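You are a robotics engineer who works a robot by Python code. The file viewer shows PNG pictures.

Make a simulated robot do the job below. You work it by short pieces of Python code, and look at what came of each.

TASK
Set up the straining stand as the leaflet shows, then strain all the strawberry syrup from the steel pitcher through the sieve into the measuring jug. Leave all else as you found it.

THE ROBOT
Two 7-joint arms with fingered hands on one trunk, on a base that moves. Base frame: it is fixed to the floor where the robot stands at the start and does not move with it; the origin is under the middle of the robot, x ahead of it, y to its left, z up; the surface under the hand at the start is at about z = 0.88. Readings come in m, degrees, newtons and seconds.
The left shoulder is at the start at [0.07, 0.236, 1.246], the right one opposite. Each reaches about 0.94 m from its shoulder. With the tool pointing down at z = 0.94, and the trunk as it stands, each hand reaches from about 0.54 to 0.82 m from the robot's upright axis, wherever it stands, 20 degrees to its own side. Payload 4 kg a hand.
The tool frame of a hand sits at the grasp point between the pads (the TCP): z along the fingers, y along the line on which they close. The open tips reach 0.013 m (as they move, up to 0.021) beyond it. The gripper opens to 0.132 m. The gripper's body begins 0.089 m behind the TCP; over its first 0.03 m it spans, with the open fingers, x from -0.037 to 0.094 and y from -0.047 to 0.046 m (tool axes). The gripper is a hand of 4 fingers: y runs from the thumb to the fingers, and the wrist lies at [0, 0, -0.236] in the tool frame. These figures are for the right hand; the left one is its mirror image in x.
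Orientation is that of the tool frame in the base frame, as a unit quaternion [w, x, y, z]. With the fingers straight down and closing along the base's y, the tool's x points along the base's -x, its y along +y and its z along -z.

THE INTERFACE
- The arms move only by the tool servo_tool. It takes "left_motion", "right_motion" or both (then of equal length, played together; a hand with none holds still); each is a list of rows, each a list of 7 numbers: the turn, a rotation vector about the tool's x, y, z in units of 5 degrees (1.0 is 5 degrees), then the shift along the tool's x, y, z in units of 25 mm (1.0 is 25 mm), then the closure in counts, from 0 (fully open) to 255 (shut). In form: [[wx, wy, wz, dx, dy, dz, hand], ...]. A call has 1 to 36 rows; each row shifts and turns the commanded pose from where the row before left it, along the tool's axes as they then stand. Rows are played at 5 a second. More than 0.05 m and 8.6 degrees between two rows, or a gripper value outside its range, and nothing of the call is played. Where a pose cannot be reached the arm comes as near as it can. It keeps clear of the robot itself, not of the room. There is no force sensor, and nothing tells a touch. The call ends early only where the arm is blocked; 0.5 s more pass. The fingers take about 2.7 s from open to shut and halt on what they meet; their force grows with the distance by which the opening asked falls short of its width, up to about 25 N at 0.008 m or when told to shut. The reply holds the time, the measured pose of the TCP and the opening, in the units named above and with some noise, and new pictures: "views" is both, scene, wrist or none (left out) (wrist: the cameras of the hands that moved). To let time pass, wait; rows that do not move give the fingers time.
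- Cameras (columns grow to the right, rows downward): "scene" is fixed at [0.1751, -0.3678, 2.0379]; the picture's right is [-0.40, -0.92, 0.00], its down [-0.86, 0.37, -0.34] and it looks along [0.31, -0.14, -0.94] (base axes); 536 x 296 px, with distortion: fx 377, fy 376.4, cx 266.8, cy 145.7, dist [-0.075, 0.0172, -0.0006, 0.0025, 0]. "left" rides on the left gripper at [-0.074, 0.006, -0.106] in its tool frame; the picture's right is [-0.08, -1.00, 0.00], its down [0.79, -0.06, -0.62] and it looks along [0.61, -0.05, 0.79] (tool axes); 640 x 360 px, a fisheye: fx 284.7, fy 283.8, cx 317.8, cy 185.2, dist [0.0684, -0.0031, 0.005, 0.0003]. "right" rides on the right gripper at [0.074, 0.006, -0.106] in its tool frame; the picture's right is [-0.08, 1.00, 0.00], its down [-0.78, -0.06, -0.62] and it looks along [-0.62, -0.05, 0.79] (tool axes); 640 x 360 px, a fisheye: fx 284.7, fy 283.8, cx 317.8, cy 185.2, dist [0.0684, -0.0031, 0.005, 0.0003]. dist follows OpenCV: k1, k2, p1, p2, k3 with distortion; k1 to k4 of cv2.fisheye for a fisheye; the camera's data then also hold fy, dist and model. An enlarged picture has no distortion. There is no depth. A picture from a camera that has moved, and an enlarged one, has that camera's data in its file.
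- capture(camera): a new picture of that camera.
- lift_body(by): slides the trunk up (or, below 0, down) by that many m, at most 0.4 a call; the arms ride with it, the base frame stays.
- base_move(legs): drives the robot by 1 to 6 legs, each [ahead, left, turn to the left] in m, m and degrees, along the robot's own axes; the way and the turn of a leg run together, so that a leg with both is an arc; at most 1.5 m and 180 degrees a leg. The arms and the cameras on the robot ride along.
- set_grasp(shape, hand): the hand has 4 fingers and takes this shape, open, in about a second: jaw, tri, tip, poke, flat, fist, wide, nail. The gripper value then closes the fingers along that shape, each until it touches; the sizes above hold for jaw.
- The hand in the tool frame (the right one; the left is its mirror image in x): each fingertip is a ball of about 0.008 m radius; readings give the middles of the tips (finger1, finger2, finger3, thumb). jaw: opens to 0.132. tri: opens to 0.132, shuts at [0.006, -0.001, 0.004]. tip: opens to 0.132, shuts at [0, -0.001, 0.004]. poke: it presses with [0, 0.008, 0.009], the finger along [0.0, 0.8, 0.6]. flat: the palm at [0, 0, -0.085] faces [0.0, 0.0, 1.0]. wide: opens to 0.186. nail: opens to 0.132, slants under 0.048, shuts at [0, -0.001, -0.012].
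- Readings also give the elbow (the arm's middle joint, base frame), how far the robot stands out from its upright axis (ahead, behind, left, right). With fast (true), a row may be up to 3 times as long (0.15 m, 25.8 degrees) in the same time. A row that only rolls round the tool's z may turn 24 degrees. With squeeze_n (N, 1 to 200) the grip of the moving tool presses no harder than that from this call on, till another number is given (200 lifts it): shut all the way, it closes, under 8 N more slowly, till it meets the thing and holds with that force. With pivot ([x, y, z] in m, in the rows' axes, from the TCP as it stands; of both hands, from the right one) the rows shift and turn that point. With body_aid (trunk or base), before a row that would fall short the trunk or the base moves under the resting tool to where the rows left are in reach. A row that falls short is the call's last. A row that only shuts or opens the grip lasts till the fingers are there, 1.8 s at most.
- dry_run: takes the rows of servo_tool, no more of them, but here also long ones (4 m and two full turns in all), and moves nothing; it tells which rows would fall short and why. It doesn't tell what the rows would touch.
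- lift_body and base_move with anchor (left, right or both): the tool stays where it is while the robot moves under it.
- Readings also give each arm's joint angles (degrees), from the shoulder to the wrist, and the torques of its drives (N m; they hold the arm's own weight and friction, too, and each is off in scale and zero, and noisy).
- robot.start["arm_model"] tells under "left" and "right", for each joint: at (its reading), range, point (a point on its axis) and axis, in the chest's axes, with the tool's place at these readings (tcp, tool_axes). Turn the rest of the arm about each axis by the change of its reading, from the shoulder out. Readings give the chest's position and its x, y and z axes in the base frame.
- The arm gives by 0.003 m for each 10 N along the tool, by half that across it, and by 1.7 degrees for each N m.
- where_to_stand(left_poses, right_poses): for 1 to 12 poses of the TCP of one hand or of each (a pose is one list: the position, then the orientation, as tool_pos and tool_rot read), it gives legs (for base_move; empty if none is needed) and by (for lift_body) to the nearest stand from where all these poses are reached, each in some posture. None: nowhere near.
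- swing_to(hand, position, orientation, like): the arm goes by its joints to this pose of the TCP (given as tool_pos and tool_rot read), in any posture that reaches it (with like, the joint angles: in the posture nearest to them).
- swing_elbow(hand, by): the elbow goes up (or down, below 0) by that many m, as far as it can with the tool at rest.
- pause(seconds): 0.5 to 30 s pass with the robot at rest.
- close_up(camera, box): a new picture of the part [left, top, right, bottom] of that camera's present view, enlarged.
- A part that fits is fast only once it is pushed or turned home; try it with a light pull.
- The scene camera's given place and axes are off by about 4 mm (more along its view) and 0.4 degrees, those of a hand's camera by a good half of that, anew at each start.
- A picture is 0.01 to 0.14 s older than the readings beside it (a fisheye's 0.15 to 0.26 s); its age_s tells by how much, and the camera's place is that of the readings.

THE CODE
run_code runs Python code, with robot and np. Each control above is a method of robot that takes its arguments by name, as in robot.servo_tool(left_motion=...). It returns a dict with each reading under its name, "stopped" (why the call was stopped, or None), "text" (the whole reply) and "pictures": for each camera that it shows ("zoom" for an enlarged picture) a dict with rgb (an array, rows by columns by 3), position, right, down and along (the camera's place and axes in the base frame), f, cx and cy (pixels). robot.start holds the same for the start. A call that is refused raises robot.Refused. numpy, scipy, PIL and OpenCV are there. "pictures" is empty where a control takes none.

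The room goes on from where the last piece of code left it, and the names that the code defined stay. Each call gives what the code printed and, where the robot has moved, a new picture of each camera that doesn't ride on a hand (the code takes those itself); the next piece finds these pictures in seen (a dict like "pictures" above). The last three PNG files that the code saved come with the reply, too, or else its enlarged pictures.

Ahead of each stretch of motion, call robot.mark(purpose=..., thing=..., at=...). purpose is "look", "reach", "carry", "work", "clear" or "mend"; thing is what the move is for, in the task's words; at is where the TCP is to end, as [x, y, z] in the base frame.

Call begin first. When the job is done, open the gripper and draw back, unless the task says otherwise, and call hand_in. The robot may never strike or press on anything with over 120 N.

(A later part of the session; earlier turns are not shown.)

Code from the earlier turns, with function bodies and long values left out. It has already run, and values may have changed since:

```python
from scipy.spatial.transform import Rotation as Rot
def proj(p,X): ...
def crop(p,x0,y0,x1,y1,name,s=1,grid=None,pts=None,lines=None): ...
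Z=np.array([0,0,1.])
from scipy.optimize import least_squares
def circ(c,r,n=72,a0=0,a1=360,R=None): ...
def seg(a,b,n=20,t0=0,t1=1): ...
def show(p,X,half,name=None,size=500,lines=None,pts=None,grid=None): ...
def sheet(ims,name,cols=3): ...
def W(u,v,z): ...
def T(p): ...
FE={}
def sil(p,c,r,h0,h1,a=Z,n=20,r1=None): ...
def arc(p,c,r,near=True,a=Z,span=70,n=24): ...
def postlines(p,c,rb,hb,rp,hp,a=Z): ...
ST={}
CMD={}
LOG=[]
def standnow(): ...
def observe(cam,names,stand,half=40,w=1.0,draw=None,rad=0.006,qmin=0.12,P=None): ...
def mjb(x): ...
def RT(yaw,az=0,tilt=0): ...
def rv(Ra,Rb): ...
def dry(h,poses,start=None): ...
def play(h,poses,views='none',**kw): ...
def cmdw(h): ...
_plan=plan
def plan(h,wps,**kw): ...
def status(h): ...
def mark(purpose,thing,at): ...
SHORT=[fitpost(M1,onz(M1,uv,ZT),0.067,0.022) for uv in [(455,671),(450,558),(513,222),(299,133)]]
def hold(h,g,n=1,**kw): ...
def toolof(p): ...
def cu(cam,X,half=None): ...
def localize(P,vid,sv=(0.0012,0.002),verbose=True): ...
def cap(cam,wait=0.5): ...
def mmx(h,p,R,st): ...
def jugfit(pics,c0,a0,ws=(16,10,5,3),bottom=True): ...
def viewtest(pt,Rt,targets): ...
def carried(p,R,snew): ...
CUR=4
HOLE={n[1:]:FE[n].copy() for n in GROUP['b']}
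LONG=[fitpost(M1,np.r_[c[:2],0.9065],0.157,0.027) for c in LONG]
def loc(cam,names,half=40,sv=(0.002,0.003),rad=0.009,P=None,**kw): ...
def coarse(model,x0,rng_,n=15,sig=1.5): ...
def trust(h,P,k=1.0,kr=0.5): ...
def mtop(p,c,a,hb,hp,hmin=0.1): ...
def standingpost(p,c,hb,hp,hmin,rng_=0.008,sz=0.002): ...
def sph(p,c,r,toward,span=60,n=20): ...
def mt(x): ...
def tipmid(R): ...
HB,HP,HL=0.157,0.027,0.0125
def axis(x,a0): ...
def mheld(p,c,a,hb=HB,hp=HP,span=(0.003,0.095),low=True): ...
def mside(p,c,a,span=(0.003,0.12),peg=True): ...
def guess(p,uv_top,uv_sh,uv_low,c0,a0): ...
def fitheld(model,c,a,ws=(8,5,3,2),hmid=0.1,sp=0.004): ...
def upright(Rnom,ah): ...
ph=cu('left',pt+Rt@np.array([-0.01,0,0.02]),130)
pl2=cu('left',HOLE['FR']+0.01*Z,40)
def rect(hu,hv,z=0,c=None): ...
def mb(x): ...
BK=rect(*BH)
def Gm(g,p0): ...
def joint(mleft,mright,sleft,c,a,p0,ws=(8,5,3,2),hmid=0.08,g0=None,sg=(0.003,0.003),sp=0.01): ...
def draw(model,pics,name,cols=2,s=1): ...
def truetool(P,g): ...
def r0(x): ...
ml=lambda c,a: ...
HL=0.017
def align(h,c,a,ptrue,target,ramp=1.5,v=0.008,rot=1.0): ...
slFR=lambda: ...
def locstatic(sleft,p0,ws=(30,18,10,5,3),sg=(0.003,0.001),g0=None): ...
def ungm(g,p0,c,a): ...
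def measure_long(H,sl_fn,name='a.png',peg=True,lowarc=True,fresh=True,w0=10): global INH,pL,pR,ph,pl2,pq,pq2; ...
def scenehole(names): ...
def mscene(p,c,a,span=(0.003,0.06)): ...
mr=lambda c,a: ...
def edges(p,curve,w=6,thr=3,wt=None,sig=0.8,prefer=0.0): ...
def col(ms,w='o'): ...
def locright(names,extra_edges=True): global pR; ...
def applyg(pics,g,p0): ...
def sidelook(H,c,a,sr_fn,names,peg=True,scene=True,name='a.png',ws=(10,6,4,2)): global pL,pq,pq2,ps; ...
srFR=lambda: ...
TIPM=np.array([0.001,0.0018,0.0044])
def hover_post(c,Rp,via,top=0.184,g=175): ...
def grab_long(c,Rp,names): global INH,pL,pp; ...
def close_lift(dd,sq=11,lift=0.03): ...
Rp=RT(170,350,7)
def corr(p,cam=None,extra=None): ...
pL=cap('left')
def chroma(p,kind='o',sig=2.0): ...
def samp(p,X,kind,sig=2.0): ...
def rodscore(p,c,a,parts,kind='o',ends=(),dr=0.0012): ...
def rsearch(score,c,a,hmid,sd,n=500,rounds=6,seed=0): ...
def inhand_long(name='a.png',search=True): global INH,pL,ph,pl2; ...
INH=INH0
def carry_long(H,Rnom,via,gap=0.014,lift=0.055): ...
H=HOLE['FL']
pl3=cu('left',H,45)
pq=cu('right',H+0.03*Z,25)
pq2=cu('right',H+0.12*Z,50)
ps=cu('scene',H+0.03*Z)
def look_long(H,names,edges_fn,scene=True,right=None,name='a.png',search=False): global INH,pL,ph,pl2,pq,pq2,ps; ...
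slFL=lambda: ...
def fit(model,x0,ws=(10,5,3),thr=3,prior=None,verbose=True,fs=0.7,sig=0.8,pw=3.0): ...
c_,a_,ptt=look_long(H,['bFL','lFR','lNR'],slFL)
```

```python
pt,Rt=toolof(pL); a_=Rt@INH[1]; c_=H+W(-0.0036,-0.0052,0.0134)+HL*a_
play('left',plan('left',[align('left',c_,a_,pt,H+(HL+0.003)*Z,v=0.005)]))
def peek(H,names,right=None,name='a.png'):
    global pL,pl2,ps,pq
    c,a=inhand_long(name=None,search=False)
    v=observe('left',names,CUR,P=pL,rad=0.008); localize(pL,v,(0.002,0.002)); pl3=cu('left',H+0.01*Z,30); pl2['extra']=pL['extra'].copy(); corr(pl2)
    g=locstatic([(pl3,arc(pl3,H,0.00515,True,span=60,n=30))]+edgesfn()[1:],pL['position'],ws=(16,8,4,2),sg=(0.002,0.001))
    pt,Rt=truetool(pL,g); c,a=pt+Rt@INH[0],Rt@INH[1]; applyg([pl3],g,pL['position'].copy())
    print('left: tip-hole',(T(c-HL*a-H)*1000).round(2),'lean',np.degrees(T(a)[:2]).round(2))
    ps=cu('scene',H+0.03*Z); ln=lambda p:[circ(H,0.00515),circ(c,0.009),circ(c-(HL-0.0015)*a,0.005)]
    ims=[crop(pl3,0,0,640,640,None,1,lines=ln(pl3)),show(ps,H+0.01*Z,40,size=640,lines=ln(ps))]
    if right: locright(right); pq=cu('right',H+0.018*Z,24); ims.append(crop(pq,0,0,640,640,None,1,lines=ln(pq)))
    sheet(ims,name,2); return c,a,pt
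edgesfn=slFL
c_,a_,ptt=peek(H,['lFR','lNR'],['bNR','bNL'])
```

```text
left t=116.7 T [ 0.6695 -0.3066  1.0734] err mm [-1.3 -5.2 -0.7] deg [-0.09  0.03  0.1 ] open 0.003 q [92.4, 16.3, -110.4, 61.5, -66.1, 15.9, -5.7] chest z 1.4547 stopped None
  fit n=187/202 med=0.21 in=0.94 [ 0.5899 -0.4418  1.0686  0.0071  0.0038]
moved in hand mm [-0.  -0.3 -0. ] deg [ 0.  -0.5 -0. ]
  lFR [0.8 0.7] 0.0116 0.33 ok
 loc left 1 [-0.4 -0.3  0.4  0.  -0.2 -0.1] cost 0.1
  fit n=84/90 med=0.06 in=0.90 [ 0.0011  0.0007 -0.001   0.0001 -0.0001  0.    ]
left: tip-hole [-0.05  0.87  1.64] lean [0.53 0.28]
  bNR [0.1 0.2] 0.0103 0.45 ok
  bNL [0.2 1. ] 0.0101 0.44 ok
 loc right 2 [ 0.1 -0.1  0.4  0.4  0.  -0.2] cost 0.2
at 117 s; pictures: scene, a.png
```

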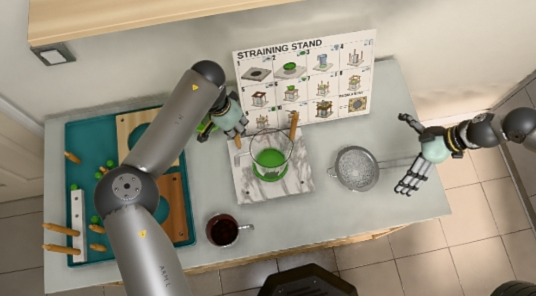

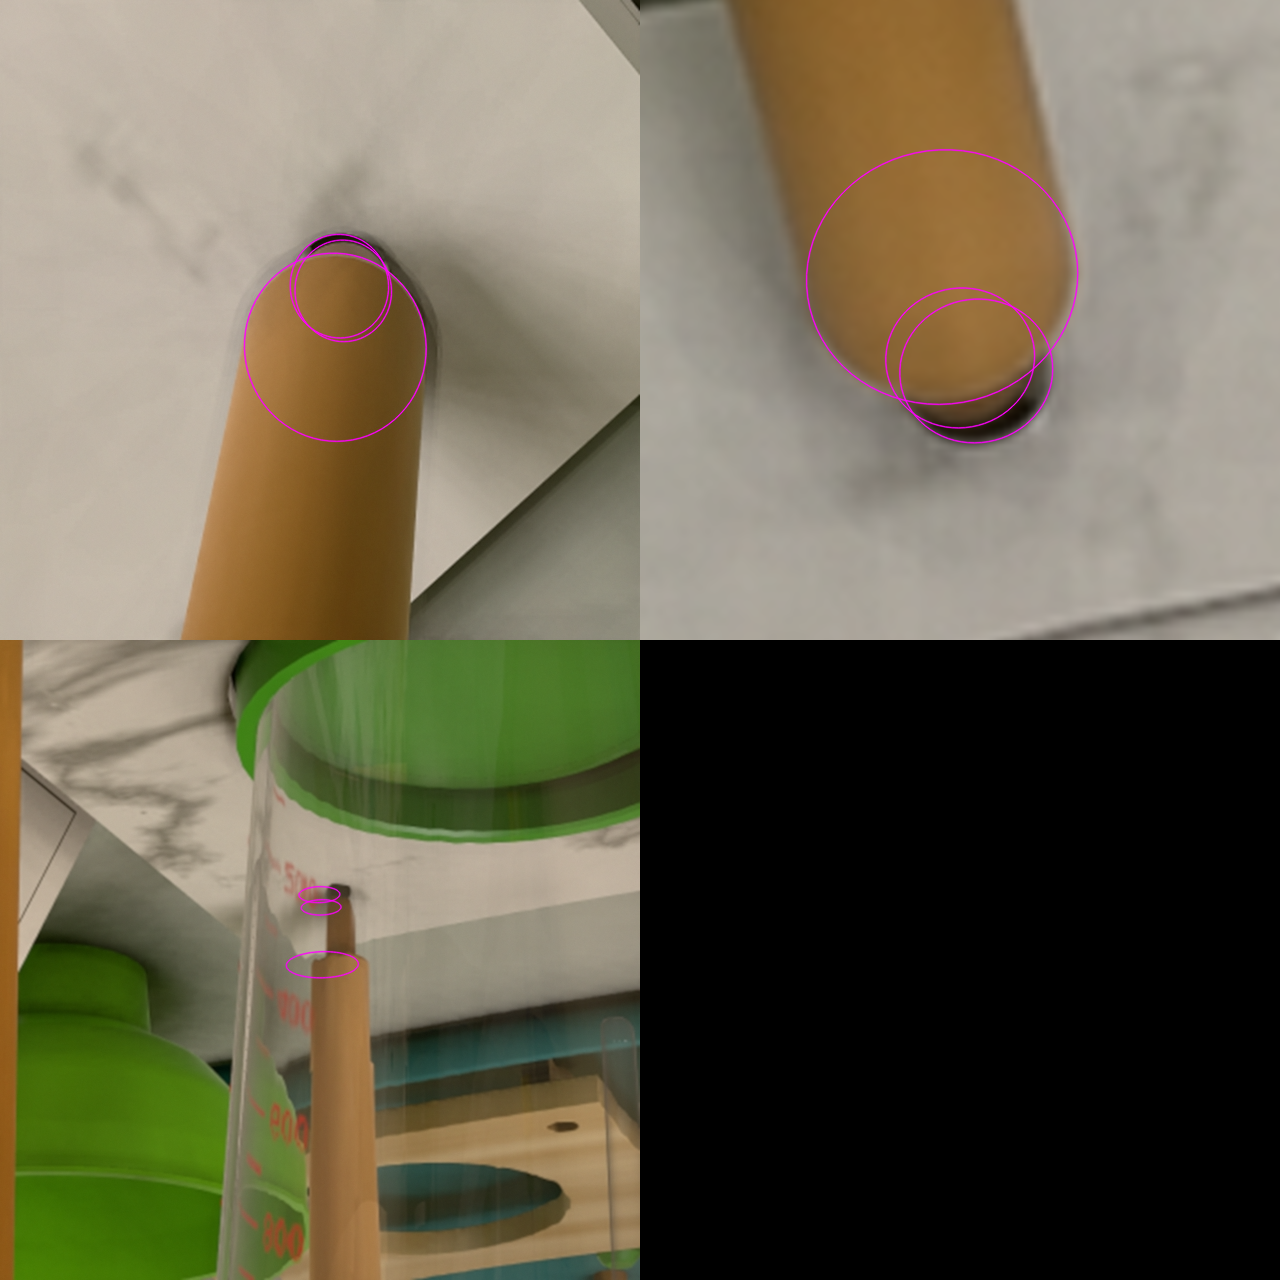

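```python
mark('work','long post',cmdw('left')[0]-0.022*Z)
play('left',plan('left',[dict(d=W(0,-0.0011,-0.0005),v=0.001,b=0.0004),dict(d=-0.006*Z,v=0.002)]))
c_,a_,ptt=peek(H,['lFR','lNR'],['bNR','bNL']); print(ST['left_joint torques'],LOG[-2]['left_joint torques'])
```

```text
left t=118.3 T [ 0.6685 -0.3069  1.068 ] err mm [-2.2 -4.4  0.4] deg [-0.09  0.03  0.1 ] open 0.003 q [91.8, 16.1, -110.5, 61.2, -65.7, 15.7, -5.7] chest z 1.4547 stopped None
  fit n=185/202 med=0.19 in=0.94 [ 0.5895 -0.4426  1.065   0.0004  0.0008]
moved in hand mm [-0. -0. -0.] deg [-0. -0. -0.]
  lFR [1.2 1.2] 0.0117 0.34 ok
 loc left 1 [-0.7 -0.4  0.7 -0.  -0.3 -0.2] cost 0.3
  fit n=83/90 med=0.11 in=0.88 [ 0.0002  0.0001 -0.0006  0.     -0.     -0.    ]
left: tip-hole [-0.01  0.42 -2.63] lean [0.64 0.31]
  bNR [0.  0.5] 0.0103 0.47 ok
  bNL [0.1 1.3] 0.0102 0.46 ok
 loc right 2 [-0.  -0.2  0.4  0.5 -0.  -0.2] cost 0.2
[30.81, -0.35, 6.53, -1.28, 0.42, -0.11, 0.0] [31.69, 0.45, 6.24, -1.3, 0.29, 0.02, 0.0]
at 118 s; pictures: scene, a.png
```

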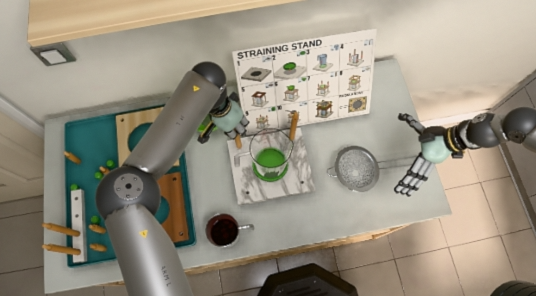

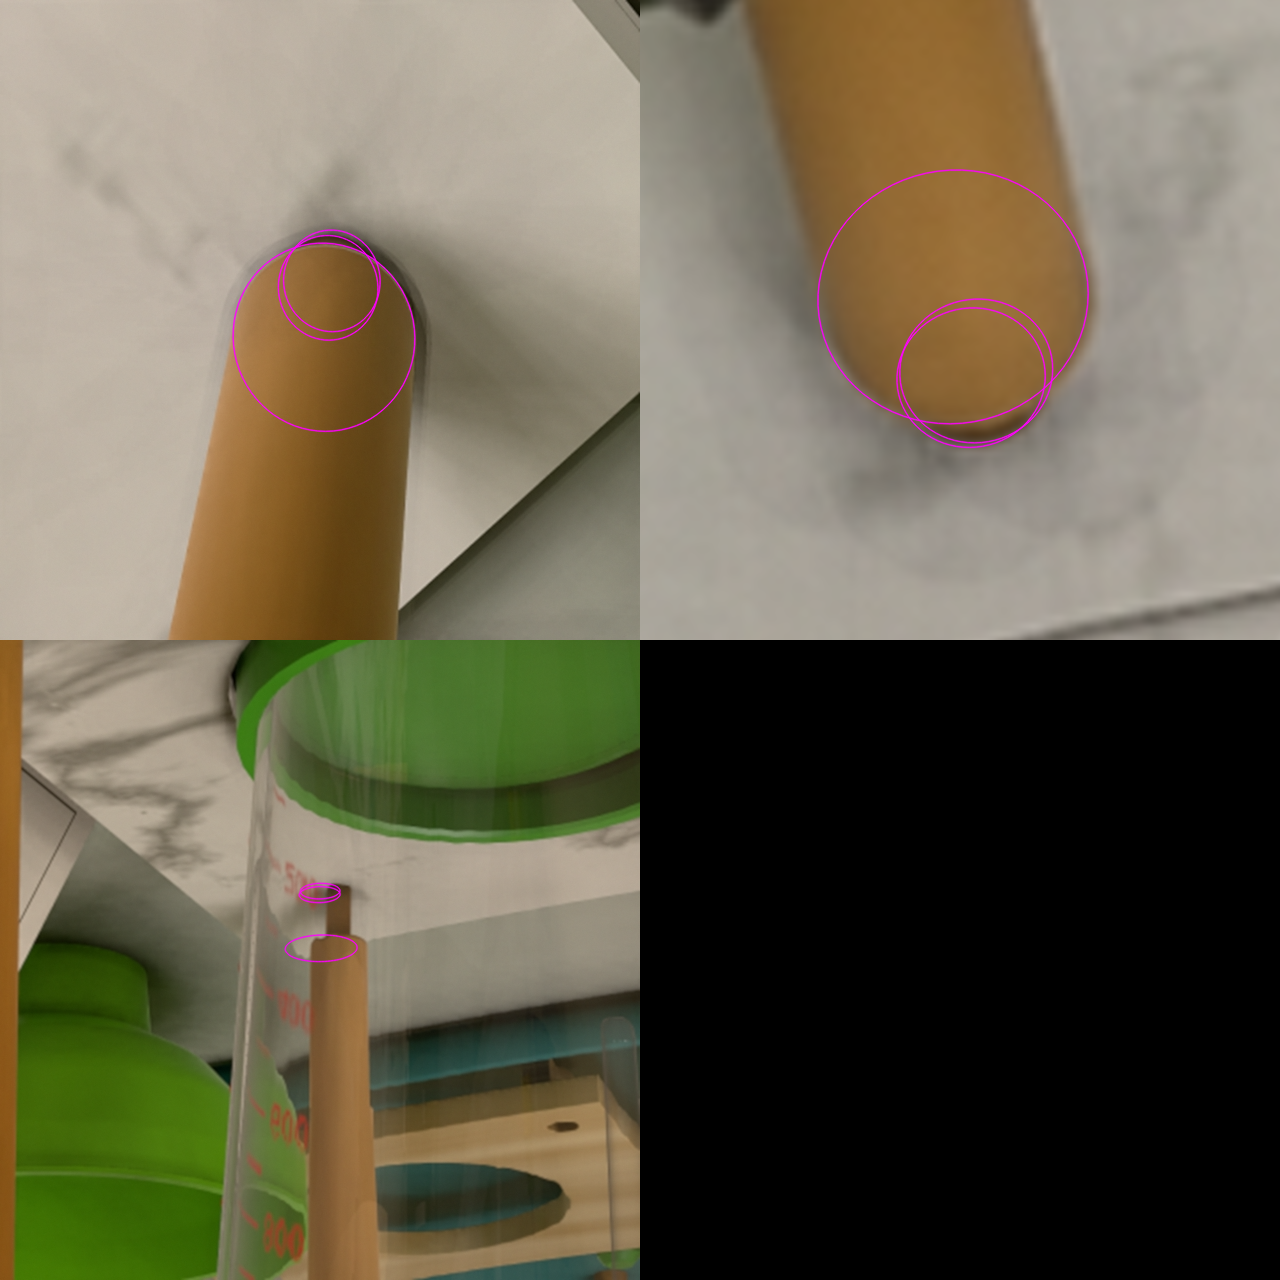

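```python
def pushhome(depth,lean=None,extra=0.0045,pull=0.0065):
    tq=np.array(ST['left_joint torques']); d=-(depth+extra)*Z
    if lean is not None: d=d-np.r_[lean[:2],0]*0.1
    play('left',plan('left',[dict(d=d,v=0.004)])); print(' push torque',(np.array(ST['left_joint torques'])-tq).round(1),ST['left_fingertips'])
    if pull: play('left',plan('left',[dict(d=pull*Z,v=0.0035)])); print(' pull torque',(np.array(ST['left_joint torques'])-tq).round(1))
pushhome(0.0144,a_)
c_,a_,ptt=peek(H,['lFR','lNR'],['bNR','bNL'])
```

```text
left t=119.7 T [ 0.6694 -0.3092  1.0533] err mm [-0.2 -6.1  4.6] deg [-0.08  0.02  0.  ] open 0.0033 q [90.2, 15.5, -110.8, 59.8, -64.4, 15.2, -6.2] chest z 1.4548 stopped None
 push torque [-5.7  0.4 -2.8  0.5 -0.2 -0.1 -0.1] [[-0.0227, -0.0062, 0.0014], [0.0005, 0.0167, 0.0066], [0.0233, -0.0018, 0.001], [-0.0005, -0.012, 0.003]]
left t=120.7 T [ 0.668  -0.3105  1.0546] err mm [-1.6 -7.5 -0.6] deg [-0.   -0.13 -0.09] open 0.0037 q [90.4, 15.9, -110.6, 60.9, -64.7, 14.8, -5.8] chest z 1.4555 stopped None
 pull torque [ 1.6  1.9 -0.6  0.2 -0.9  0.1 -0. ]
  fit n=183/202 med=0.15 in=0.94 [ 0.5879 -0.4444  1.0505 -0.0083 -0.0124]
moved in hand mm [ 0.4 -0.2 -0.3] deg [0.4 0.7 0.1]
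  lFR [1.9 2. ] 0.0116 0.33 ok
 loc left 1 [-1.  -0.7  1.1 -0.  -0.5 -0.3] cost 0.8
  fit n=66/90 med=0.08 in=0.98 [-0.0001  0.0003 -0.0004  0.      0.     -0.    ]
left: tip-hole [  0.23   0.04 -17.74] lean [ 0.2  -0.48]
  bNR [0.1 0.7] 0.0103 0.48 ok
  bNL [0.2 1.7] 0.0102 0.45 ok
 loc right 2 [ 0.  -0.3  0.4  0.5  0.  -0.2] cost 0.2
at 121 s; pictures: scene, a.png
```

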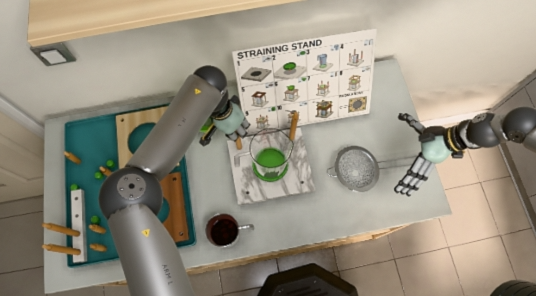

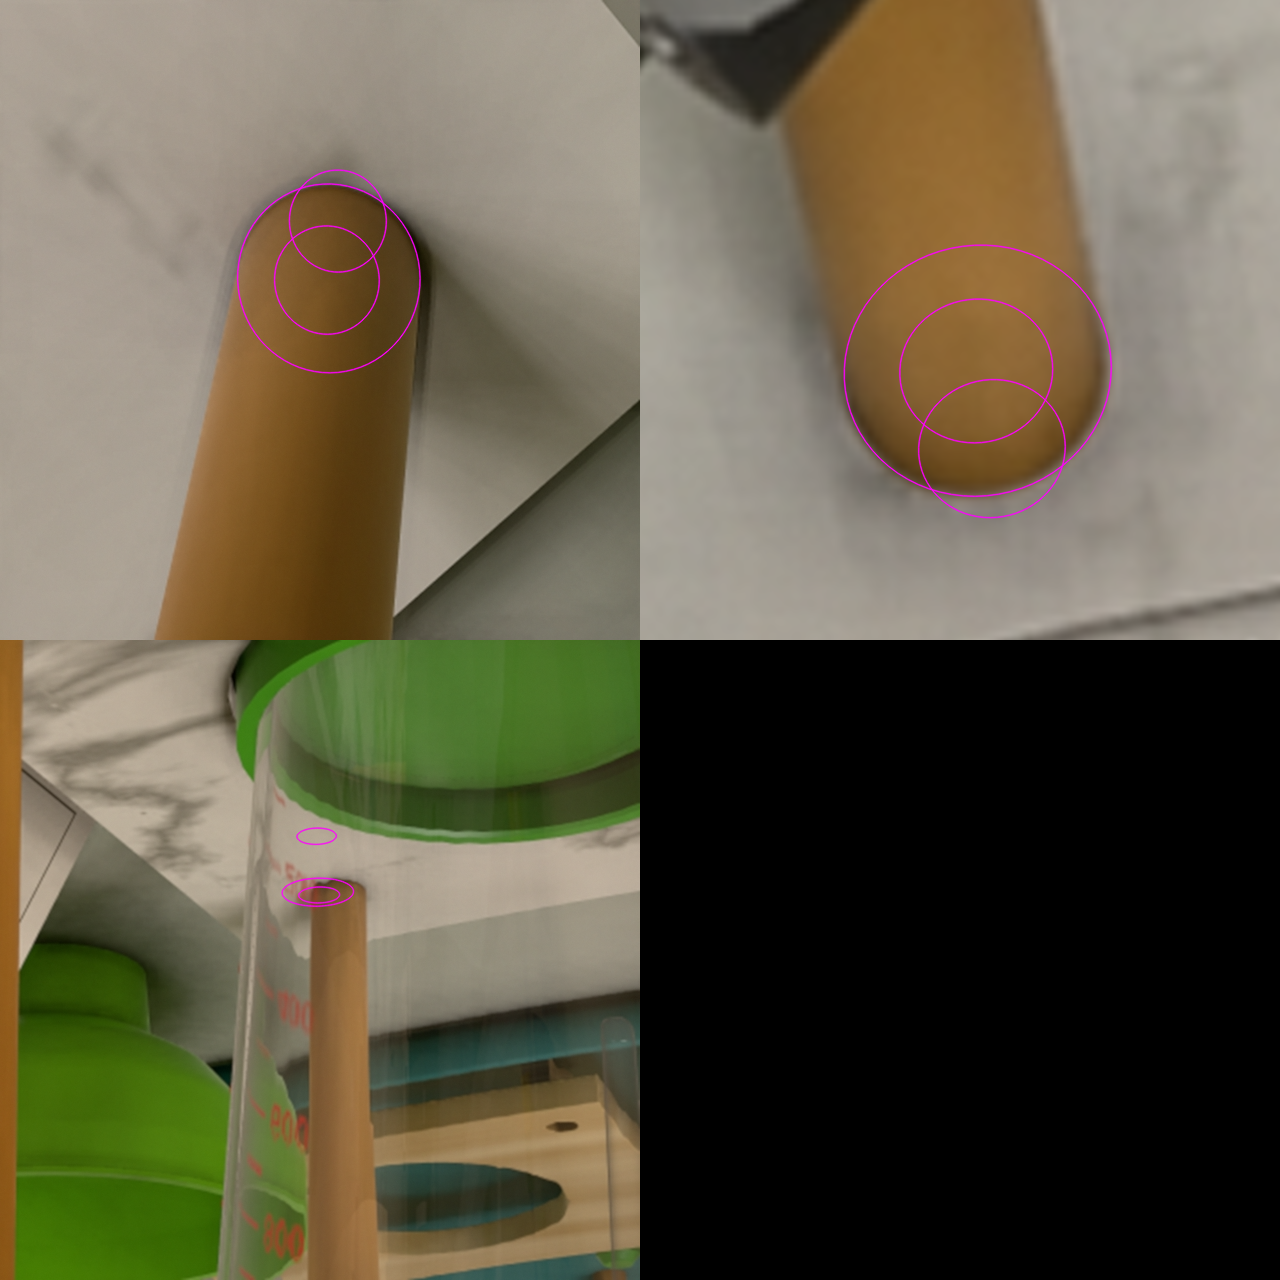

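```python
import inspect
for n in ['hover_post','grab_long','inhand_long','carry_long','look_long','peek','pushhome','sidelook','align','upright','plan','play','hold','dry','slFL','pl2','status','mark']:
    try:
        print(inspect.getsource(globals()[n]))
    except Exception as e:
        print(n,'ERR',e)
status()
```

```text
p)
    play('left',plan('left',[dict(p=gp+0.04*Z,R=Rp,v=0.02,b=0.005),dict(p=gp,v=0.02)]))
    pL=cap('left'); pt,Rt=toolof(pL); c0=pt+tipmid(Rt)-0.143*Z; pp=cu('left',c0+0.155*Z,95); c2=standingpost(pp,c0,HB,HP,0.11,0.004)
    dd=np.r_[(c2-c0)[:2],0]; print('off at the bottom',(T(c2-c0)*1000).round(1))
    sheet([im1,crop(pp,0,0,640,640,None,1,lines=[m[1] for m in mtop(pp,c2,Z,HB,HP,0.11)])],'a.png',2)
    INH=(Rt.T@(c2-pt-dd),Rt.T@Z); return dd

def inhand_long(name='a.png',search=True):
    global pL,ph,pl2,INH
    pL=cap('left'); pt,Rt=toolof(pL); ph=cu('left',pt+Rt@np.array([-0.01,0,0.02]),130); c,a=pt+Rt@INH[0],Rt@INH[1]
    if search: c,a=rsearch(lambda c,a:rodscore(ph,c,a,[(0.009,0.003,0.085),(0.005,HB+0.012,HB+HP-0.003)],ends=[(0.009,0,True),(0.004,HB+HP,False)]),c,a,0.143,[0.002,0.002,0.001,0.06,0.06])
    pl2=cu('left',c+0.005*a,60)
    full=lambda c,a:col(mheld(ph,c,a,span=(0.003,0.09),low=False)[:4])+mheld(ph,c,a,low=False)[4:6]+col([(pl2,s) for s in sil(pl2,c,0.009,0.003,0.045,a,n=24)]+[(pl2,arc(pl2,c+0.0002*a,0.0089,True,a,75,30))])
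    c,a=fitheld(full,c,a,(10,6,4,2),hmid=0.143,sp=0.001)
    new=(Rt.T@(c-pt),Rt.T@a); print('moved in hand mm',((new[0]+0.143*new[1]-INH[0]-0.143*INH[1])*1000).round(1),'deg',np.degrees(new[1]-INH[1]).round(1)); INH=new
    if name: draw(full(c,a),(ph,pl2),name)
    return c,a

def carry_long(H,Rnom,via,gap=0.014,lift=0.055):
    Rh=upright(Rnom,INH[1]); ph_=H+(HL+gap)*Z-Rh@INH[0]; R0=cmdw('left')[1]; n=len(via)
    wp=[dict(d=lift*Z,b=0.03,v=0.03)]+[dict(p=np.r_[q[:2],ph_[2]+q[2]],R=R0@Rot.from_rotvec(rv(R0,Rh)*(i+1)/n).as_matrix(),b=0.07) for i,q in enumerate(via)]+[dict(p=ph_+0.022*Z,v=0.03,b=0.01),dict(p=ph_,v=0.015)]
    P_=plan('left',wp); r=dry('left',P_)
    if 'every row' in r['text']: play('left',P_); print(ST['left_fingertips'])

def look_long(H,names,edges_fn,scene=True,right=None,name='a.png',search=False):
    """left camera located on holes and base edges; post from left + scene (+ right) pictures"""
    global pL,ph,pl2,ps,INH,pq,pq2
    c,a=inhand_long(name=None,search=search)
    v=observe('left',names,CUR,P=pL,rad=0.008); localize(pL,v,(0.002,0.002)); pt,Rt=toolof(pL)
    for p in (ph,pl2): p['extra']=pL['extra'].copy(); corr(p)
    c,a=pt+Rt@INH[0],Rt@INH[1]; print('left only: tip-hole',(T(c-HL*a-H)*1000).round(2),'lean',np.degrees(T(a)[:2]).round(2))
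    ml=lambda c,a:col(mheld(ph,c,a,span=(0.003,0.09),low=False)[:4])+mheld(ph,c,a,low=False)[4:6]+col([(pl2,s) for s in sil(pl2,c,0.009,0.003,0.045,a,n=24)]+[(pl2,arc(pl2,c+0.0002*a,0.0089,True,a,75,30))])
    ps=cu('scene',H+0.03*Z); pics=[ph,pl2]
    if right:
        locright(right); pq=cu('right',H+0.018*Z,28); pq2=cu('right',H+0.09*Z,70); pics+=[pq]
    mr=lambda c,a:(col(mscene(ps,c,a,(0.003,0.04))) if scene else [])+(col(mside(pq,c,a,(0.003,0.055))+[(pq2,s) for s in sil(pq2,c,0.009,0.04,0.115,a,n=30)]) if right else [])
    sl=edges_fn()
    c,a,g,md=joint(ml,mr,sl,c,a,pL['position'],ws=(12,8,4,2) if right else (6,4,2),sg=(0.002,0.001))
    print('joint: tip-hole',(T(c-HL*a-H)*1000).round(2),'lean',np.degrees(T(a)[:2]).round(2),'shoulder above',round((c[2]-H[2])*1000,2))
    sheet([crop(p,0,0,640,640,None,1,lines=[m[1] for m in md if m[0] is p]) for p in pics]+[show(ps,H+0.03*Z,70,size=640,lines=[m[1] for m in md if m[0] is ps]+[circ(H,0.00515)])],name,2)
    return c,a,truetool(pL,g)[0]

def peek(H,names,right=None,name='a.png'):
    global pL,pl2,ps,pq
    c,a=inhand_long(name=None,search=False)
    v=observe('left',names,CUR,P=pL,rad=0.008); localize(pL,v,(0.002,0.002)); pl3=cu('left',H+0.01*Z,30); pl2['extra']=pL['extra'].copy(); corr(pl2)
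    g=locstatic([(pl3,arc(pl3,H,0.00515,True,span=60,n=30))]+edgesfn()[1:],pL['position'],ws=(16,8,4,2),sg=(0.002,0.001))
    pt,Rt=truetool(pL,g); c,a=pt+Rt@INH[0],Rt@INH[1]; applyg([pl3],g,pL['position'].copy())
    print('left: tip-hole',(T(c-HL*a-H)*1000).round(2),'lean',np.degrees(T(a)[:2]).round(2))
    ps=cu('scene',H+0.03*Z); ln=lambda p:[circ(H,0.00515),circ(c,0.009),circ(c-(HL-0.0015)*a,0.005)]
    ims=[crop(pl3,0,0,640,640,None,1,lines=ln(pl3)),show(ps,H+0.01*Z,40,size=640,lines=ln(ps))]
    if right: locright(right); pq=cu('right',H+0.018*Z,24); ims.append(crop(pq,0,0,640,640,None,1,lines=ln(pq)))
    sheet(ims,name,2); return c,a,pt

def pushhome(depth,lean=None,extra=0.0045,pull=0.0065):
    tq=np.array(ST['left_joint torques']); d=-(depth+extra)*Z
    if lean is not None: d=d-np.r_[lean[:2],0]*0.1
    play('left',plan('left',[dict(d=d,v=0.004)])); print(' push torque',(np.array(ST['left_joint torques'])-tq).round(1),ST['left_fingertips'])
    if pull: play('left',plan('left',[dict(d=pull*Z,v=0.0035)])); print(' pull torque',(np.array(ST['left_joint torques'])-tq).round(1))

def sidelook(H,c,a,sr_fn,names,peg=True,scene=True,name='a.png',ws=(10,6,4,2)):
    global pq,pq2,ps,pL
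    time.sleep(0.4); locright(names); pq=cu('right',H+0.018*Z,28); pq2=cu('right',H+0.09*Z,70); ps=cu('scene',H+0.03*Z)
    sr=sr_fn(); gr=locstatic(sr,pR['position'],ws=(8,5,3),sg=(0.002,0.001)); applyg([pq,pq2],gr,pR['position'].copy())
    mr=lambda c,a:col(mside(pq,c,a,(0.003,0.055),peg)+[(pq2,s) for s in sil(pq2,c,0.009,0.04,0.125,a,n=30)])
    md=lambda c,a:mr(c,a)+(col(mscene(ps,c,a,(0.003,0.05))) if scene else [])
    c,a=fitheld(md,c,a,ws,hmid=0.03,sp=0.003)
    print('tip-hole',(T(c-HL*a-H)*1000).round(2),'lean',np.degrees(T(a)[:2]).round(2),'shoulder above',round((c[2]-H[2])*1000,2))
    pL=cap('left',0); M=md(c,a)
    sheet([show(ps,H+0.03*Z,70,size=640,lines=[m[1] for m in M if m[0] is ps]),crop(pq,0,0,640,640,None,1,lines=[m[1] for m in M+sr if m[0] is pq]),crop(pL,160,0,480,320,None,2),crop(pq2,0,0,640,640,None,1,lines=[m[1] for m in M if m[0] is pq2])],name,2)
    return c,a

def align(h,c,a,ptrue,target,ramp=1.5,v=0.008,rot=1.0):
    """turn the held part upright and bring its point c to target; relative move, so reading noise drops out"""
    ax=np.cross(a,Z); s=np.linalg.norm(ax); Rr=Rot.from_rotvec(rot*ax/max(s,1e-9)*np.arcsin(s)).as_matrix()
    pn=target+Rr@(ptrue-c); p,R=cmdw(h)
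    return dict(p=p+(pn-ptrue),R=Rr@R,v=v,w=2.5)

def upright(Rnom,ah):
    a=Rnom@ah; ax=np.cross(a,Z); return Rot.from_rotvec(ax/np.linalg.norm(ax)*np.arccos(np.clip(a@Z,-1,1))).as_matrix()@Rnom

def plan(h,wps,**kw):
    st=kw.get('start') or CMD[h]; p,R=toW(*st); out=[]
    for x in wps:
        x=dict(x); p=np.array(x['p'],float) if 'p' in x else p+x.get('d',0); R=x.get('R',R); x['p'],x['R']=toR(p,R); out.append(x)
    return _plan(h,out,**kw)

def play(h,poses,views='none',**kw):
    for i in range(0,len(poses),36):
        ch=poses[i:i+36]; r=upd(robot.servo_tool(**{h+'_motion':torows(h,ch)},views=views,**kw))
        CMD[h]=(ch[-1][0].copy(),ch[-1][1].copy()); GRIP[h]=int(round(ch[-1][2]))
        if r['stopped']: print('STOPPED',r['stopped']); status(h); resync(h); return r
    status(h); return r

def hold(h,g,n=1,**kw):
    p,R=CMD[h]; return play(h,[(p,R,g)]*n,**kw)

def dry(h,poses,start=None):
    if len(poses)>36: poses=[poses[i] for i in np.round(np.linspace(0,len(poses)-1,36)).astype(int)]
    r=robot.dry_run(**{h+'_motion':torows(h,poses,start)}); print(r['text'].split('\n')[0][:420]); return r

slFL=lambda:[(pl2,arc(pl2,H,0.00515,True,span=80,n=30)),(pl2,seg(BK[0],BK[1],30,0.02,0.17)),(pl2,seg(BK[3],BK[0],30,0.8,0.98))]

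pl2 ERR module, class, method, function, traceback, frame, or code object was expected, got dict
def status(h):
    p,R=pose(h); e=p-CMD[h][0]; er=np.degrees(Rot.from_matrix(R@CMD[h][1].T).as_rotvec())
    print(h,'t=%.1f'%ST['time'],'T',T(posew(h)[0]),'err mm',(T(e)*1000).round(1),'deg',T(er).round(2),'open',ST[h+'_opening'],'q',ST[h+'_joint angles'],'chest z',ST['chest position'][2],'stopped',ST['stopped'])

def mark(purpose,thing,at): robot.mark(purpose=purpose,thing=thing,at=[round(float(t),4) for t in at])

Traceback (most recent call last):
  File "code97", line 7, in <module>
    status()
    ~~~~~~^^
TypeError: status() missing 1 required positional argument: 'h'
at 121 s; pictures: none, as the robot has not moved
```

```python
status('left'); status('right')
```

```text
left t=120.7 T [ 0.668  -0.3105  1.0546] err mm [-1.6 -7.5 -0.6] deg [-0.   -0.13 -0.09] open 0.0037 q [90.4, 15.9, -110.6, 60.9, -64.7, 14.8, -5.8] chest z 1.4555 stopped None
right t=120.7 T [ 0.4995 -0.7207  1.0992] err mm [ 0.2 -2.3  0.9] deg [ 0.1  -0.16 -0.31] open 0.1857 q [103.8, 81.2, -123.2, 117.3, -43.5, 12.6, -34.3] chest z 1.4555 stopped None
at 121 s; pictures: none, as the robot has not moved
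```

```python
print(HOLE, T(HOLE['NR']),T(HOLE['NL']), [T(b) for b in BK], list(FE.keys()))
pS=cap('scene'); pL=cap('left'); pR=cap('right')
sheet([crop(pS,0,0,536,296,None,2),crop(pL,0,0,640,360,None,1.6),crop(pR,0,0,640,360,None,1.6)],'a.png',1)
```

```text
{'FL': array([ 0.5866, -0.4441,  0.9075]), 'FR': array([ 0.5511, -0.6105,  0.9075]), 'NR': array([ 0.4043, -0.5792,  0.9075]), 'NL': array([ 0.4398, -0.4128,  0.9075])} [ 0.5176 -0.4807  0.9075] [ 0.5171 -0.3106  0.9075] [array([ 0.6972, -0.275 ,  0.9075]), array([ 0.6979, -0.5152,  0.9075]), array([ 0.4876, -0.5158,  0.9075]), array([ 0.4869, -0.2756,  0.9075])] ['bFL', 'bFR', 'bNR', 'bNL', 'dFL', 'dFR', 'dNR', 'dNL', 'lFL', 'lFR', 'lNR', 'lNL', 'bC', 'dC', 'lC']
at 121 s; pictures: a.png
```

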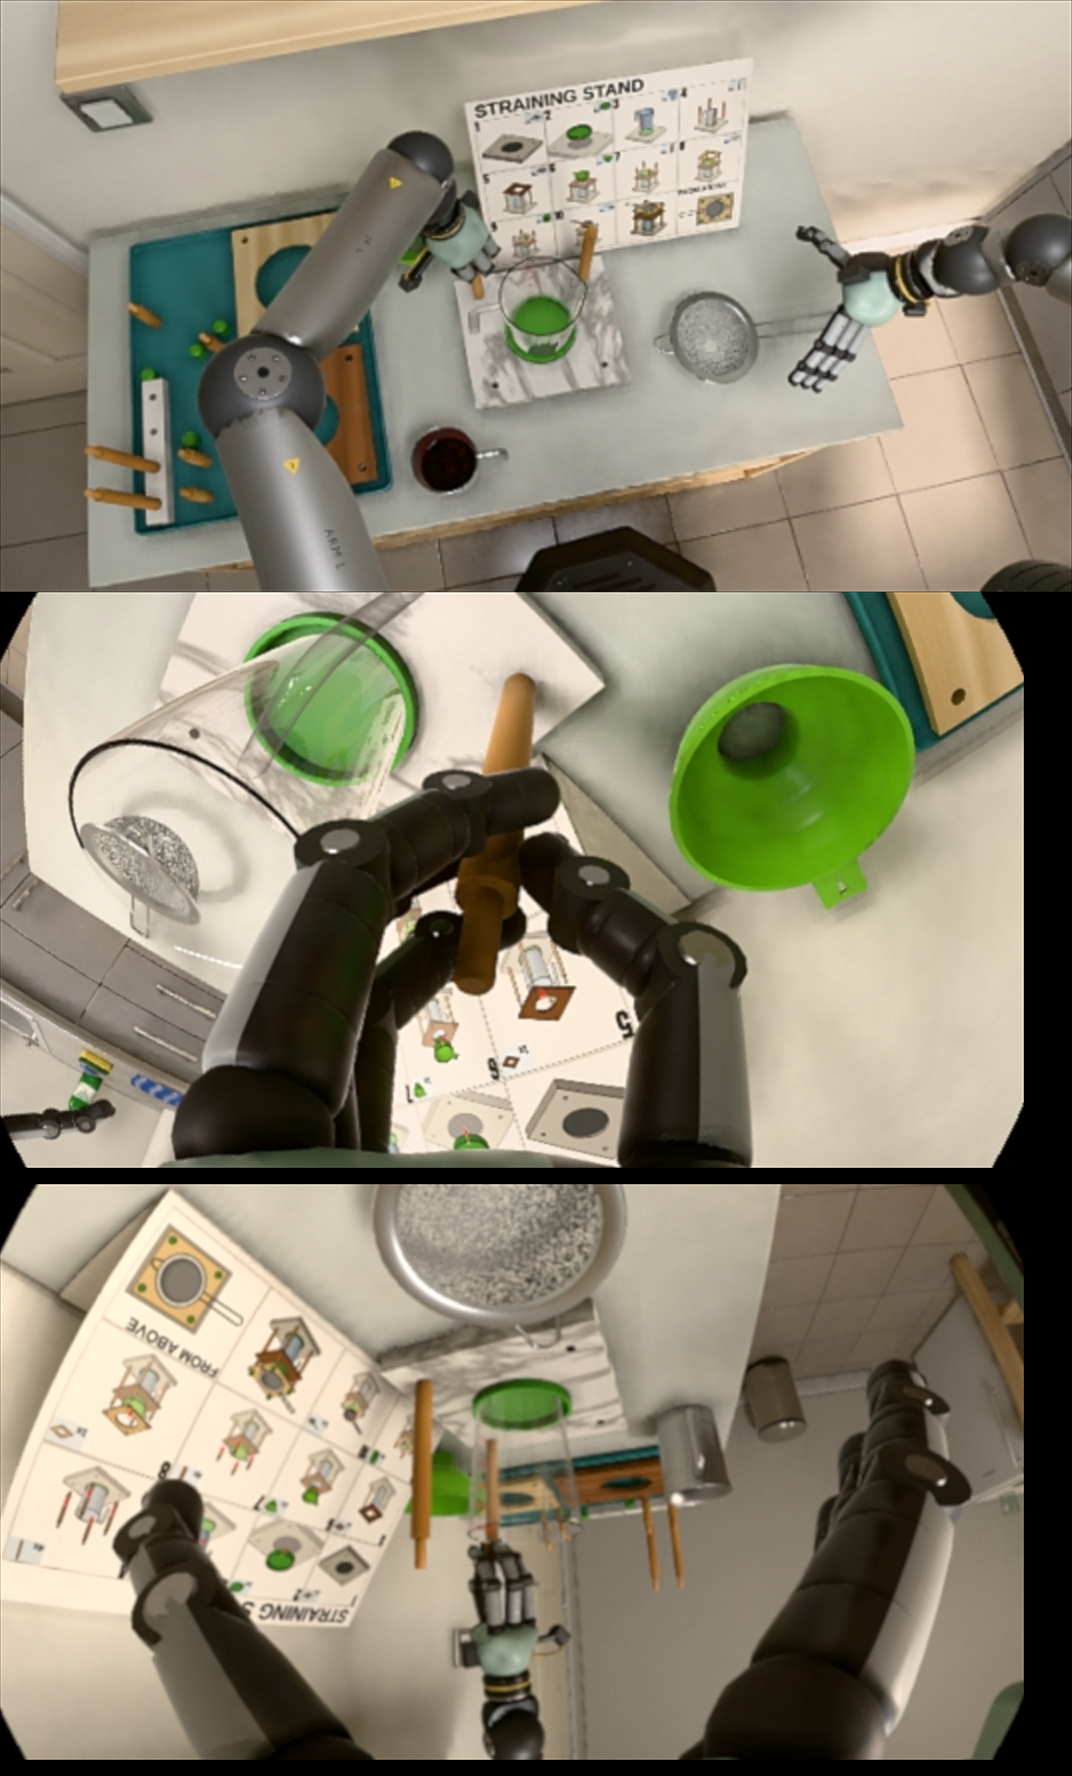

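```python
st=standnow(); print(st)
for nm,c in (('L1',LONG[1]),('L0',LONG[0]),('NR',HOLE['NR']),('NL',HOLE['NL'])):
    for tl in (7,10):
        print(nm,tl,[ (y,round(mmx('left',c+0.145*Z,RT(y,y+180,tl),st),0),round(mmx('left',c+0.25*Z,RT(y,y+180,tl),st),0)) for y in (90,100,110,120,130,140,150,160,180)])
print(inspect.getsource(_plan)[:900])
print([T(x) for x in LONG],[T(x) for x in SHORT])
print(Rp, cmdw('left'), TIPM)
```

```text
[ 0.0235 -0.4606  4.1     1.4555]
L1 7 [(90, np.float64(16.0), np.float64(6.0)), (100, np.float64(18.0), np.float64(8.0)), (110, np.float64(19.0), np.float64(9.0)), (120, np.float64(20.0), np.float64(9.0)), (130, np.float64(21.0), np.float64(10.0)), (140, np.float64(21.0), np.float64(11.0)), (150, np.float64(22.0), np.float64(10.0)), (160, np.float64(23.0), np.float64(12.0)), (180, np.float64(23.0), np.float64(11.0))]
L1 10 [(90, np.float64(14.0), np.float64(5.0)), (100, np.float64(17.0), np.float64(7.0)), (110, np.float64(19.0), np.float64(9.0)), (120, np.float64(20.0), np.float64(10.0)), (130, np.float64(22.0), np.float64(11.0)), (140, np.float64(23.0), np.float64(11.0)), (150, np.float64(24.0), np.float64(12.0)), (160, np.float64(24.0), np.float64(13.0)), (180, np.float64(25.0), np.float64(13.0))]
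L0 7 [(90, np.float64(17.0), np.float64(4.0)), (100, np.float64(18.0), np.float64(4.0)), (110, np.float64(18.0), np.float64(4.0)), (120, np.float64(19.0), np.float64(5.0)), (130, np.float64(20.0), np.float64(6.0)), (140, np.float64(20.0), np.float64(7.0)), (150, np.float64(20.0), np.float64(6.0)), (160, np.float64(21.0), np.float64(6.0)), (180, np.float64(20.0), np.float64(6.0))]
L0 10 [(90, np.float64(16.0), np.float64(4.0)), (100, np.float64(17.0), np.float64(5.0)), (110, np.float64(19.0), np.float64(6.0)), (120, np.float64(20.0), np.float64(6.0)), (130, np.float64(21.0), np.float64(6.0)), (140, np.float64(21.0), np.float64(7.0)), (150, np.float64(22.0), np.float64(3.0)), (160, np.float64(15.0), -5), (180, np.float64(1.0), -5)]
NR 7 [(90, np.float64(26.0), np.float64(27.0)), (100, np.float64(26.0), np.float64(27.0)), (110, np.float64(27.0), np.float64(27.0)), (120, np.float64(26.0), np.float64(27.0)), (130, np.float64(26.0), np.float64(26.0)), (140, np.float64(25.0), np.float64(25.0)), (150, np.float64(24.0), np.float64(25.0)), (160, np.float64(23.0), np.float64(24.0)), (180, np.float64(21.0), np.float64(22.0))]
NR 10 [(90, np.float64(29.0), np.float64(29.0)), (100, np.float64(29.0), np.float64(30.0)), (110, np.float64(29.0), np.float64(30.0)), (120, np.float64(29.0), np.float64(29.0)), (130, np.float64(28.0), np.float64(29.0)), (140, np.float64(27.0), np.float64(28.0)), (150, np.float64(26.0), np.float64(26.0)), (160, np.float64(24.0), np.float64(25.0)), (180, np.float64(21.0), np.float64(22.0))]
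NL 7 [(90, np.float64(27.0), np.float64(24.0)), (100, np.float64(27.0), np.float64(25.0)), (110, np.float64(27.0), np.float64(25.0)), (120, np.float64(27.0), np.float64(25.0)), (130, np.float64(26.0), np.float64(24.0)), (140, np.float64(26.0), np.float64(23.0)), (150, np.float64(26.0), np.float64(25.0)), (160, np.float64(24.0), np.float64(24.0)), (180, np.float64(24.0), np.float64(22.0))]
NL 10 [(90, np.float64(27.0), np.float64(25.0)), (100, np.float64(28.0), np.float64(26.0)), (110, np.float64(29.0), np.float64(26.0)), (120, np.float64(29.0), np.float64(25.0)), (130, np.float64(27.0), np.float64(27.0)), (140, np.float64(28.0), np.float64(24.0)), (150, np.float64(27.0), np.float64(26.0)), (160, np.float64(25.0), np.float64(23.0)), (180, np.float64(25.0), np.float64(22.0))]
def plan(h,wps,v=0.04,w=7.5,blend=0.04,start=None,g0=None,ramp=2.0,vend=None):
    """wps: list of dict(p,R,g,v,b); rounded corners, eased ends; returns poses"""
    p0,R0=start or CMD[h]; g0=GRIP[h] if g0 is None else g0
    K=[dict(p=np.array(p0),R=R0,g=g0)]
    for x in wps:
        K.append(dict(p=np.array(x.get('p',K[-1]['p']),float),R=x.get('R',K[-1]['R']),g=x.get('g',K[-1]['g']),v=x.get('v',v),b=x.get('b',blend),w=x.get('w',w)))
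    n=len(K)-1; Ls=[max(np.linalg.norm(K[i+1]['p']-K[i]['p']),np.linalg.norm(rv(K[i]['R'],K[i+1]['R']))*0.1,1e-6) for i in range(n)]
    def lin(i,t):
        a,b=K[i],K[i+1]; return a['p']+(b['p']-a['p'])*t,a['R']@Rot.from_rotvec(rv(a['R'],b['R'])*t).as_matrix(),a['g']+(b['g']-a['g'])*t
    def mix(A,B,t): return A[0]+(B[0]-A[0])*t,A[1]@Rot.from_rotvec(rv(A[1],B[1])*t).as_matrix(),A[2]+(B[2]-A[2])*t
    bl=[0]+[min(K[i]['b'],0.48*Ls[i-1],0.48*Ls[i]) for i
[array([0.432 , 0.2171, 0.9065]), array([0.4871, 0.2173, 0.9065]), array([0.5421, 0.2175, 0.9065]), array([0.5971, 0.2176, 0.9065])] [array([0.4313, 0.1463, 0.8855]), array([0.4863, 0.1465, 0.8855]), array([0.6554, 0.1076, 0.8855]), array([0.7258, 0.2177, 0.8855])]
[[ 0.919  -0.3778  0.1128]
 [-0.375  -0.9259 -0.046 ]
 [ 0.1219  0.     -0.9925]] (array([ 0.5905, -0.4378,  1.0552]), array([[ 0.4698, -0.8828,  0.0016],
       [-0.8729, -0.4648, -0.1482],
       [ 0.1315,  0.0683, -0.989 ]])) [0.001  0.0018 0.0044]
at 121 s; pictures: none, as the robot has not moved
```

```python
p,R=CMD['left']
mark('clear','long post',cmdw('left')[0]+0.06*Z)
play('left',[(p-0.002*Z,R,240),(p-0.002*Z,R,178)]+plan('left',[dict(d=0.06*Z,v=0.025)],start=(p-0.002*Z,R),g0=178))
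Rp=RT(170,350,7)
P_,gp=hover_post(LONG[1],Rp,[dict(p=W(0.60,-0.2,1.13),R=RT(140,320,7),b=0.08)])
r=dry('left',P_)
mark('reach','long post',gp)
if 'every row' in r['text']:
    play('left',P_)
    pL=cap('left'); crop(pL,0,0,640,360,'b.png',2)
```

```text
left t=123.4 T [ 0.668  -0.3079  1.1127] err mm [-1.6 -4.8 -0.5] deg [ 0.03 -0.01  0.16] open 0.0403 q [96.7, 17.3, -110.3, 64.7, -68.4, 18.0, -3.8] chest z 1.4542 stopped None
every row is in reach
left t=127.8 T [0.4848 0.2132 1.1082] err mm [-1.  -6.1 -1.5] deg [-0.03 -0.01 -0.03] open 0.0413 q [100.9, 71.7, -113.8, 63.3, -72.7, 11.7, -21.2] chest z 1.4535 stopped None
at 128 s; pictures: scene, b.png
```

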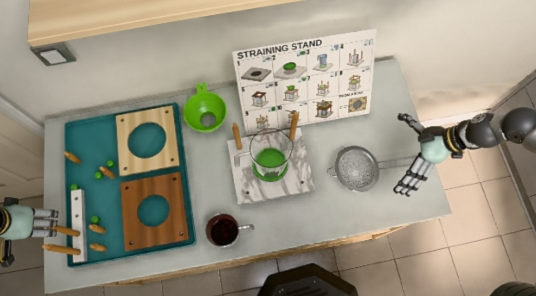

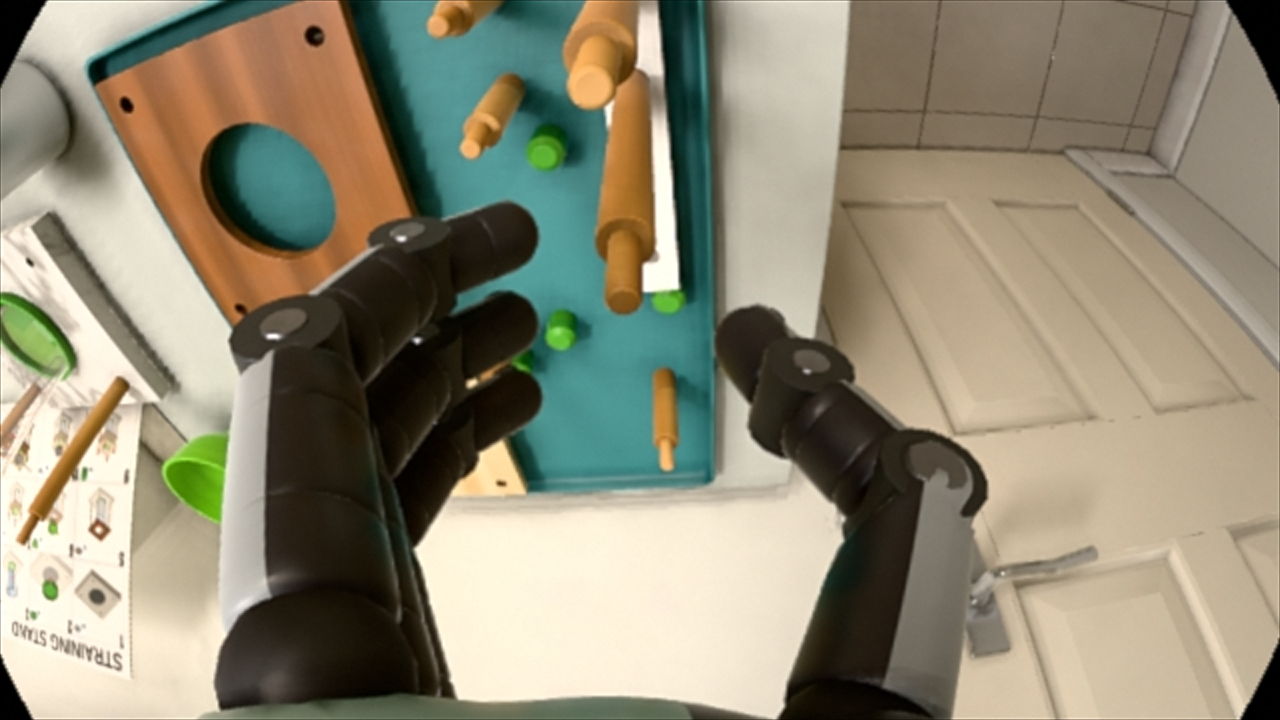

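```python
dd=grab_long(LONG[1],Rp,['dFL','dFR','dNL','dNR','lNL','lFL'])
```

```text
dFL [7.4 3.7] 0.0119 0.03 skip
  dFR [-0.1  0.5] 0.0117 0.25 ok
  dNL [ 0.2 -0. ] 0.0122 0.42 ok
  dNR [0.3 0.5] 0.0119 0.49 ok
  lNL [  4.1 -10.4] 0.0126 0.04 skip
  lFL [-0.2  0. ] 0.0116 0.34 ok
 loc left 4 [ 0.5  0.2 -0.4  0.3 -0.9 -0.4] cost 0.4
  fit n=104/132 med=0.15 in=0.94 [0.5224 0.1093 0.0002]
post seen [ 0.5 -0.1  0.2]
 trust [-0.  -0.3 -1.5] [-0.1   0.02 -0.09]
left t=129.2 T [0.4848 0.2136 1.0559] err mm [-1.6 -5.6  2.2] deg [-0.02 -0.01 -0.14] open 0.0413 q [94.9, 70.0, -117.4, 62.1, -63.5, 14.4, -18.9] chest z 1.4552 stopped None
  fit n=105/132 med=0.31 in=0.82 [ 0.5201  0.1105 -0.0009]
off at the bottom [-0.9  1.6 -0.9]
at 129 s; pictures: scene, a.png
```

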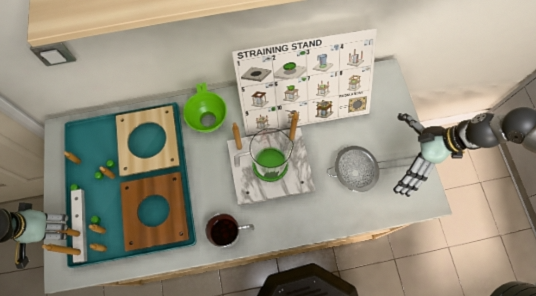

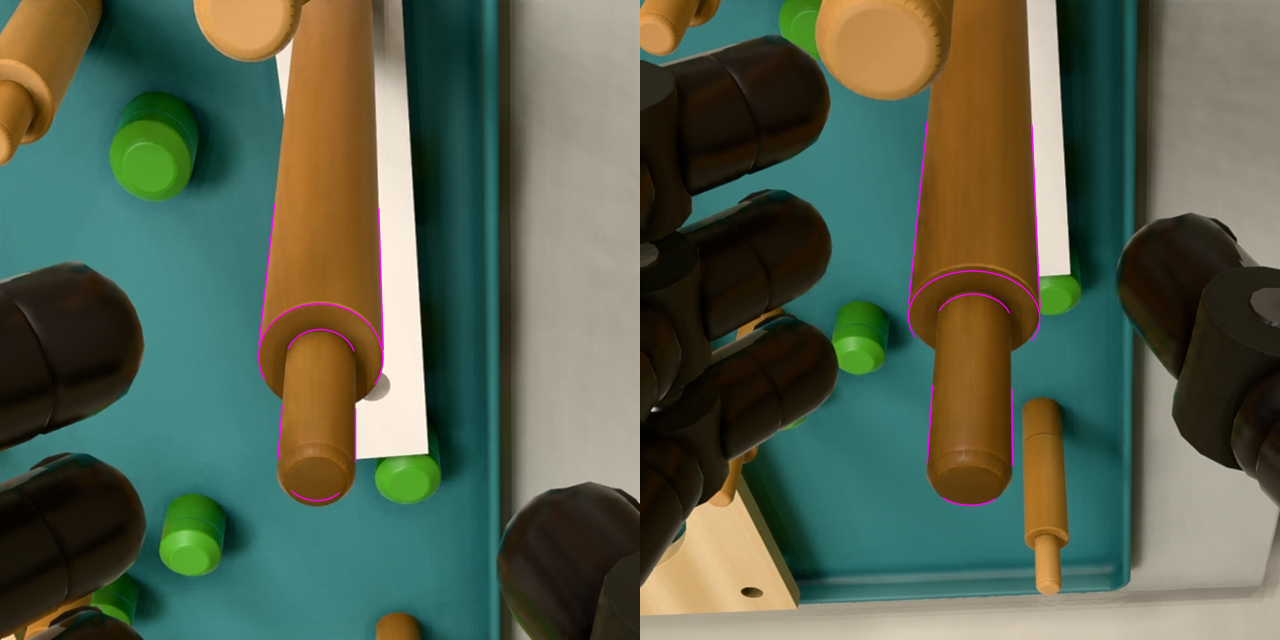

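```python
p,R=CMD['left']
play('left',[(p+dd,R,205),(p+dd,R,255)],squeeze_n=15); hold('left',255,3)
mark('carry','long post',HOLE['NR']+0.145*Z)
play('left',plan('left',[dict(d=0.04*Z,v=0.012)]))
INH=(TIPM-0.143*(Rp.T@Z),Rp.T@Z); c,a=inhand_long(); print(T(c),np.degrees(T(a)[:2]),ST['left_fingertips'])
```

```text
left t=130.9 T [0.4841 0.2152 1.0549] err mm [-1.4 -5.6  1.2] deg [-0.02 -0.01 -0.14] open 0.0123 q [94.9, 70.1, -117.4, 61.9, -63.5, 14.4, -19.1] chest z 1.4552 stopped None
left t=132.0 T [0.484  0.215  1.0547] err mm [-1.4 -5.9  1. ] deg [-0.25 -0.02 -0.16] open 0.0074 q [94.9, 70.0, -117.4, 61.8, -63.5, 14.6, -19.2] chest z 1.4552 stopped None
left t=133.5 T [0.4829 0.215  1.0953] err mm [-2.5 -5.9  1.6] deg [-0.14 -0.02 -0.15] open 0.0057 q [100.1, 71.5, -115.9, 63.1, -70.0, 12.8, -20.8] chest z 1.4552 stopped None
  fit n=198/202 med=0.32 in=0.90 [ 0.5228  0.1103  1.0891 -0.0039 -0.0004]
moved in hand mm [1.7 1.2 0.7] deg [0.4 5.6 0.3]
[0.4889 0.2322 0.9468] [-0.4867 -5.5676] [[-0.0219, -0.0011, 0.0025], [0.0005, 0.0174, 0.0059], [0.0227, -0.0046, 0.0011], [0.0003, -0.0127, 0.0018]]
at 134 s; pictures: scene, a.png
```

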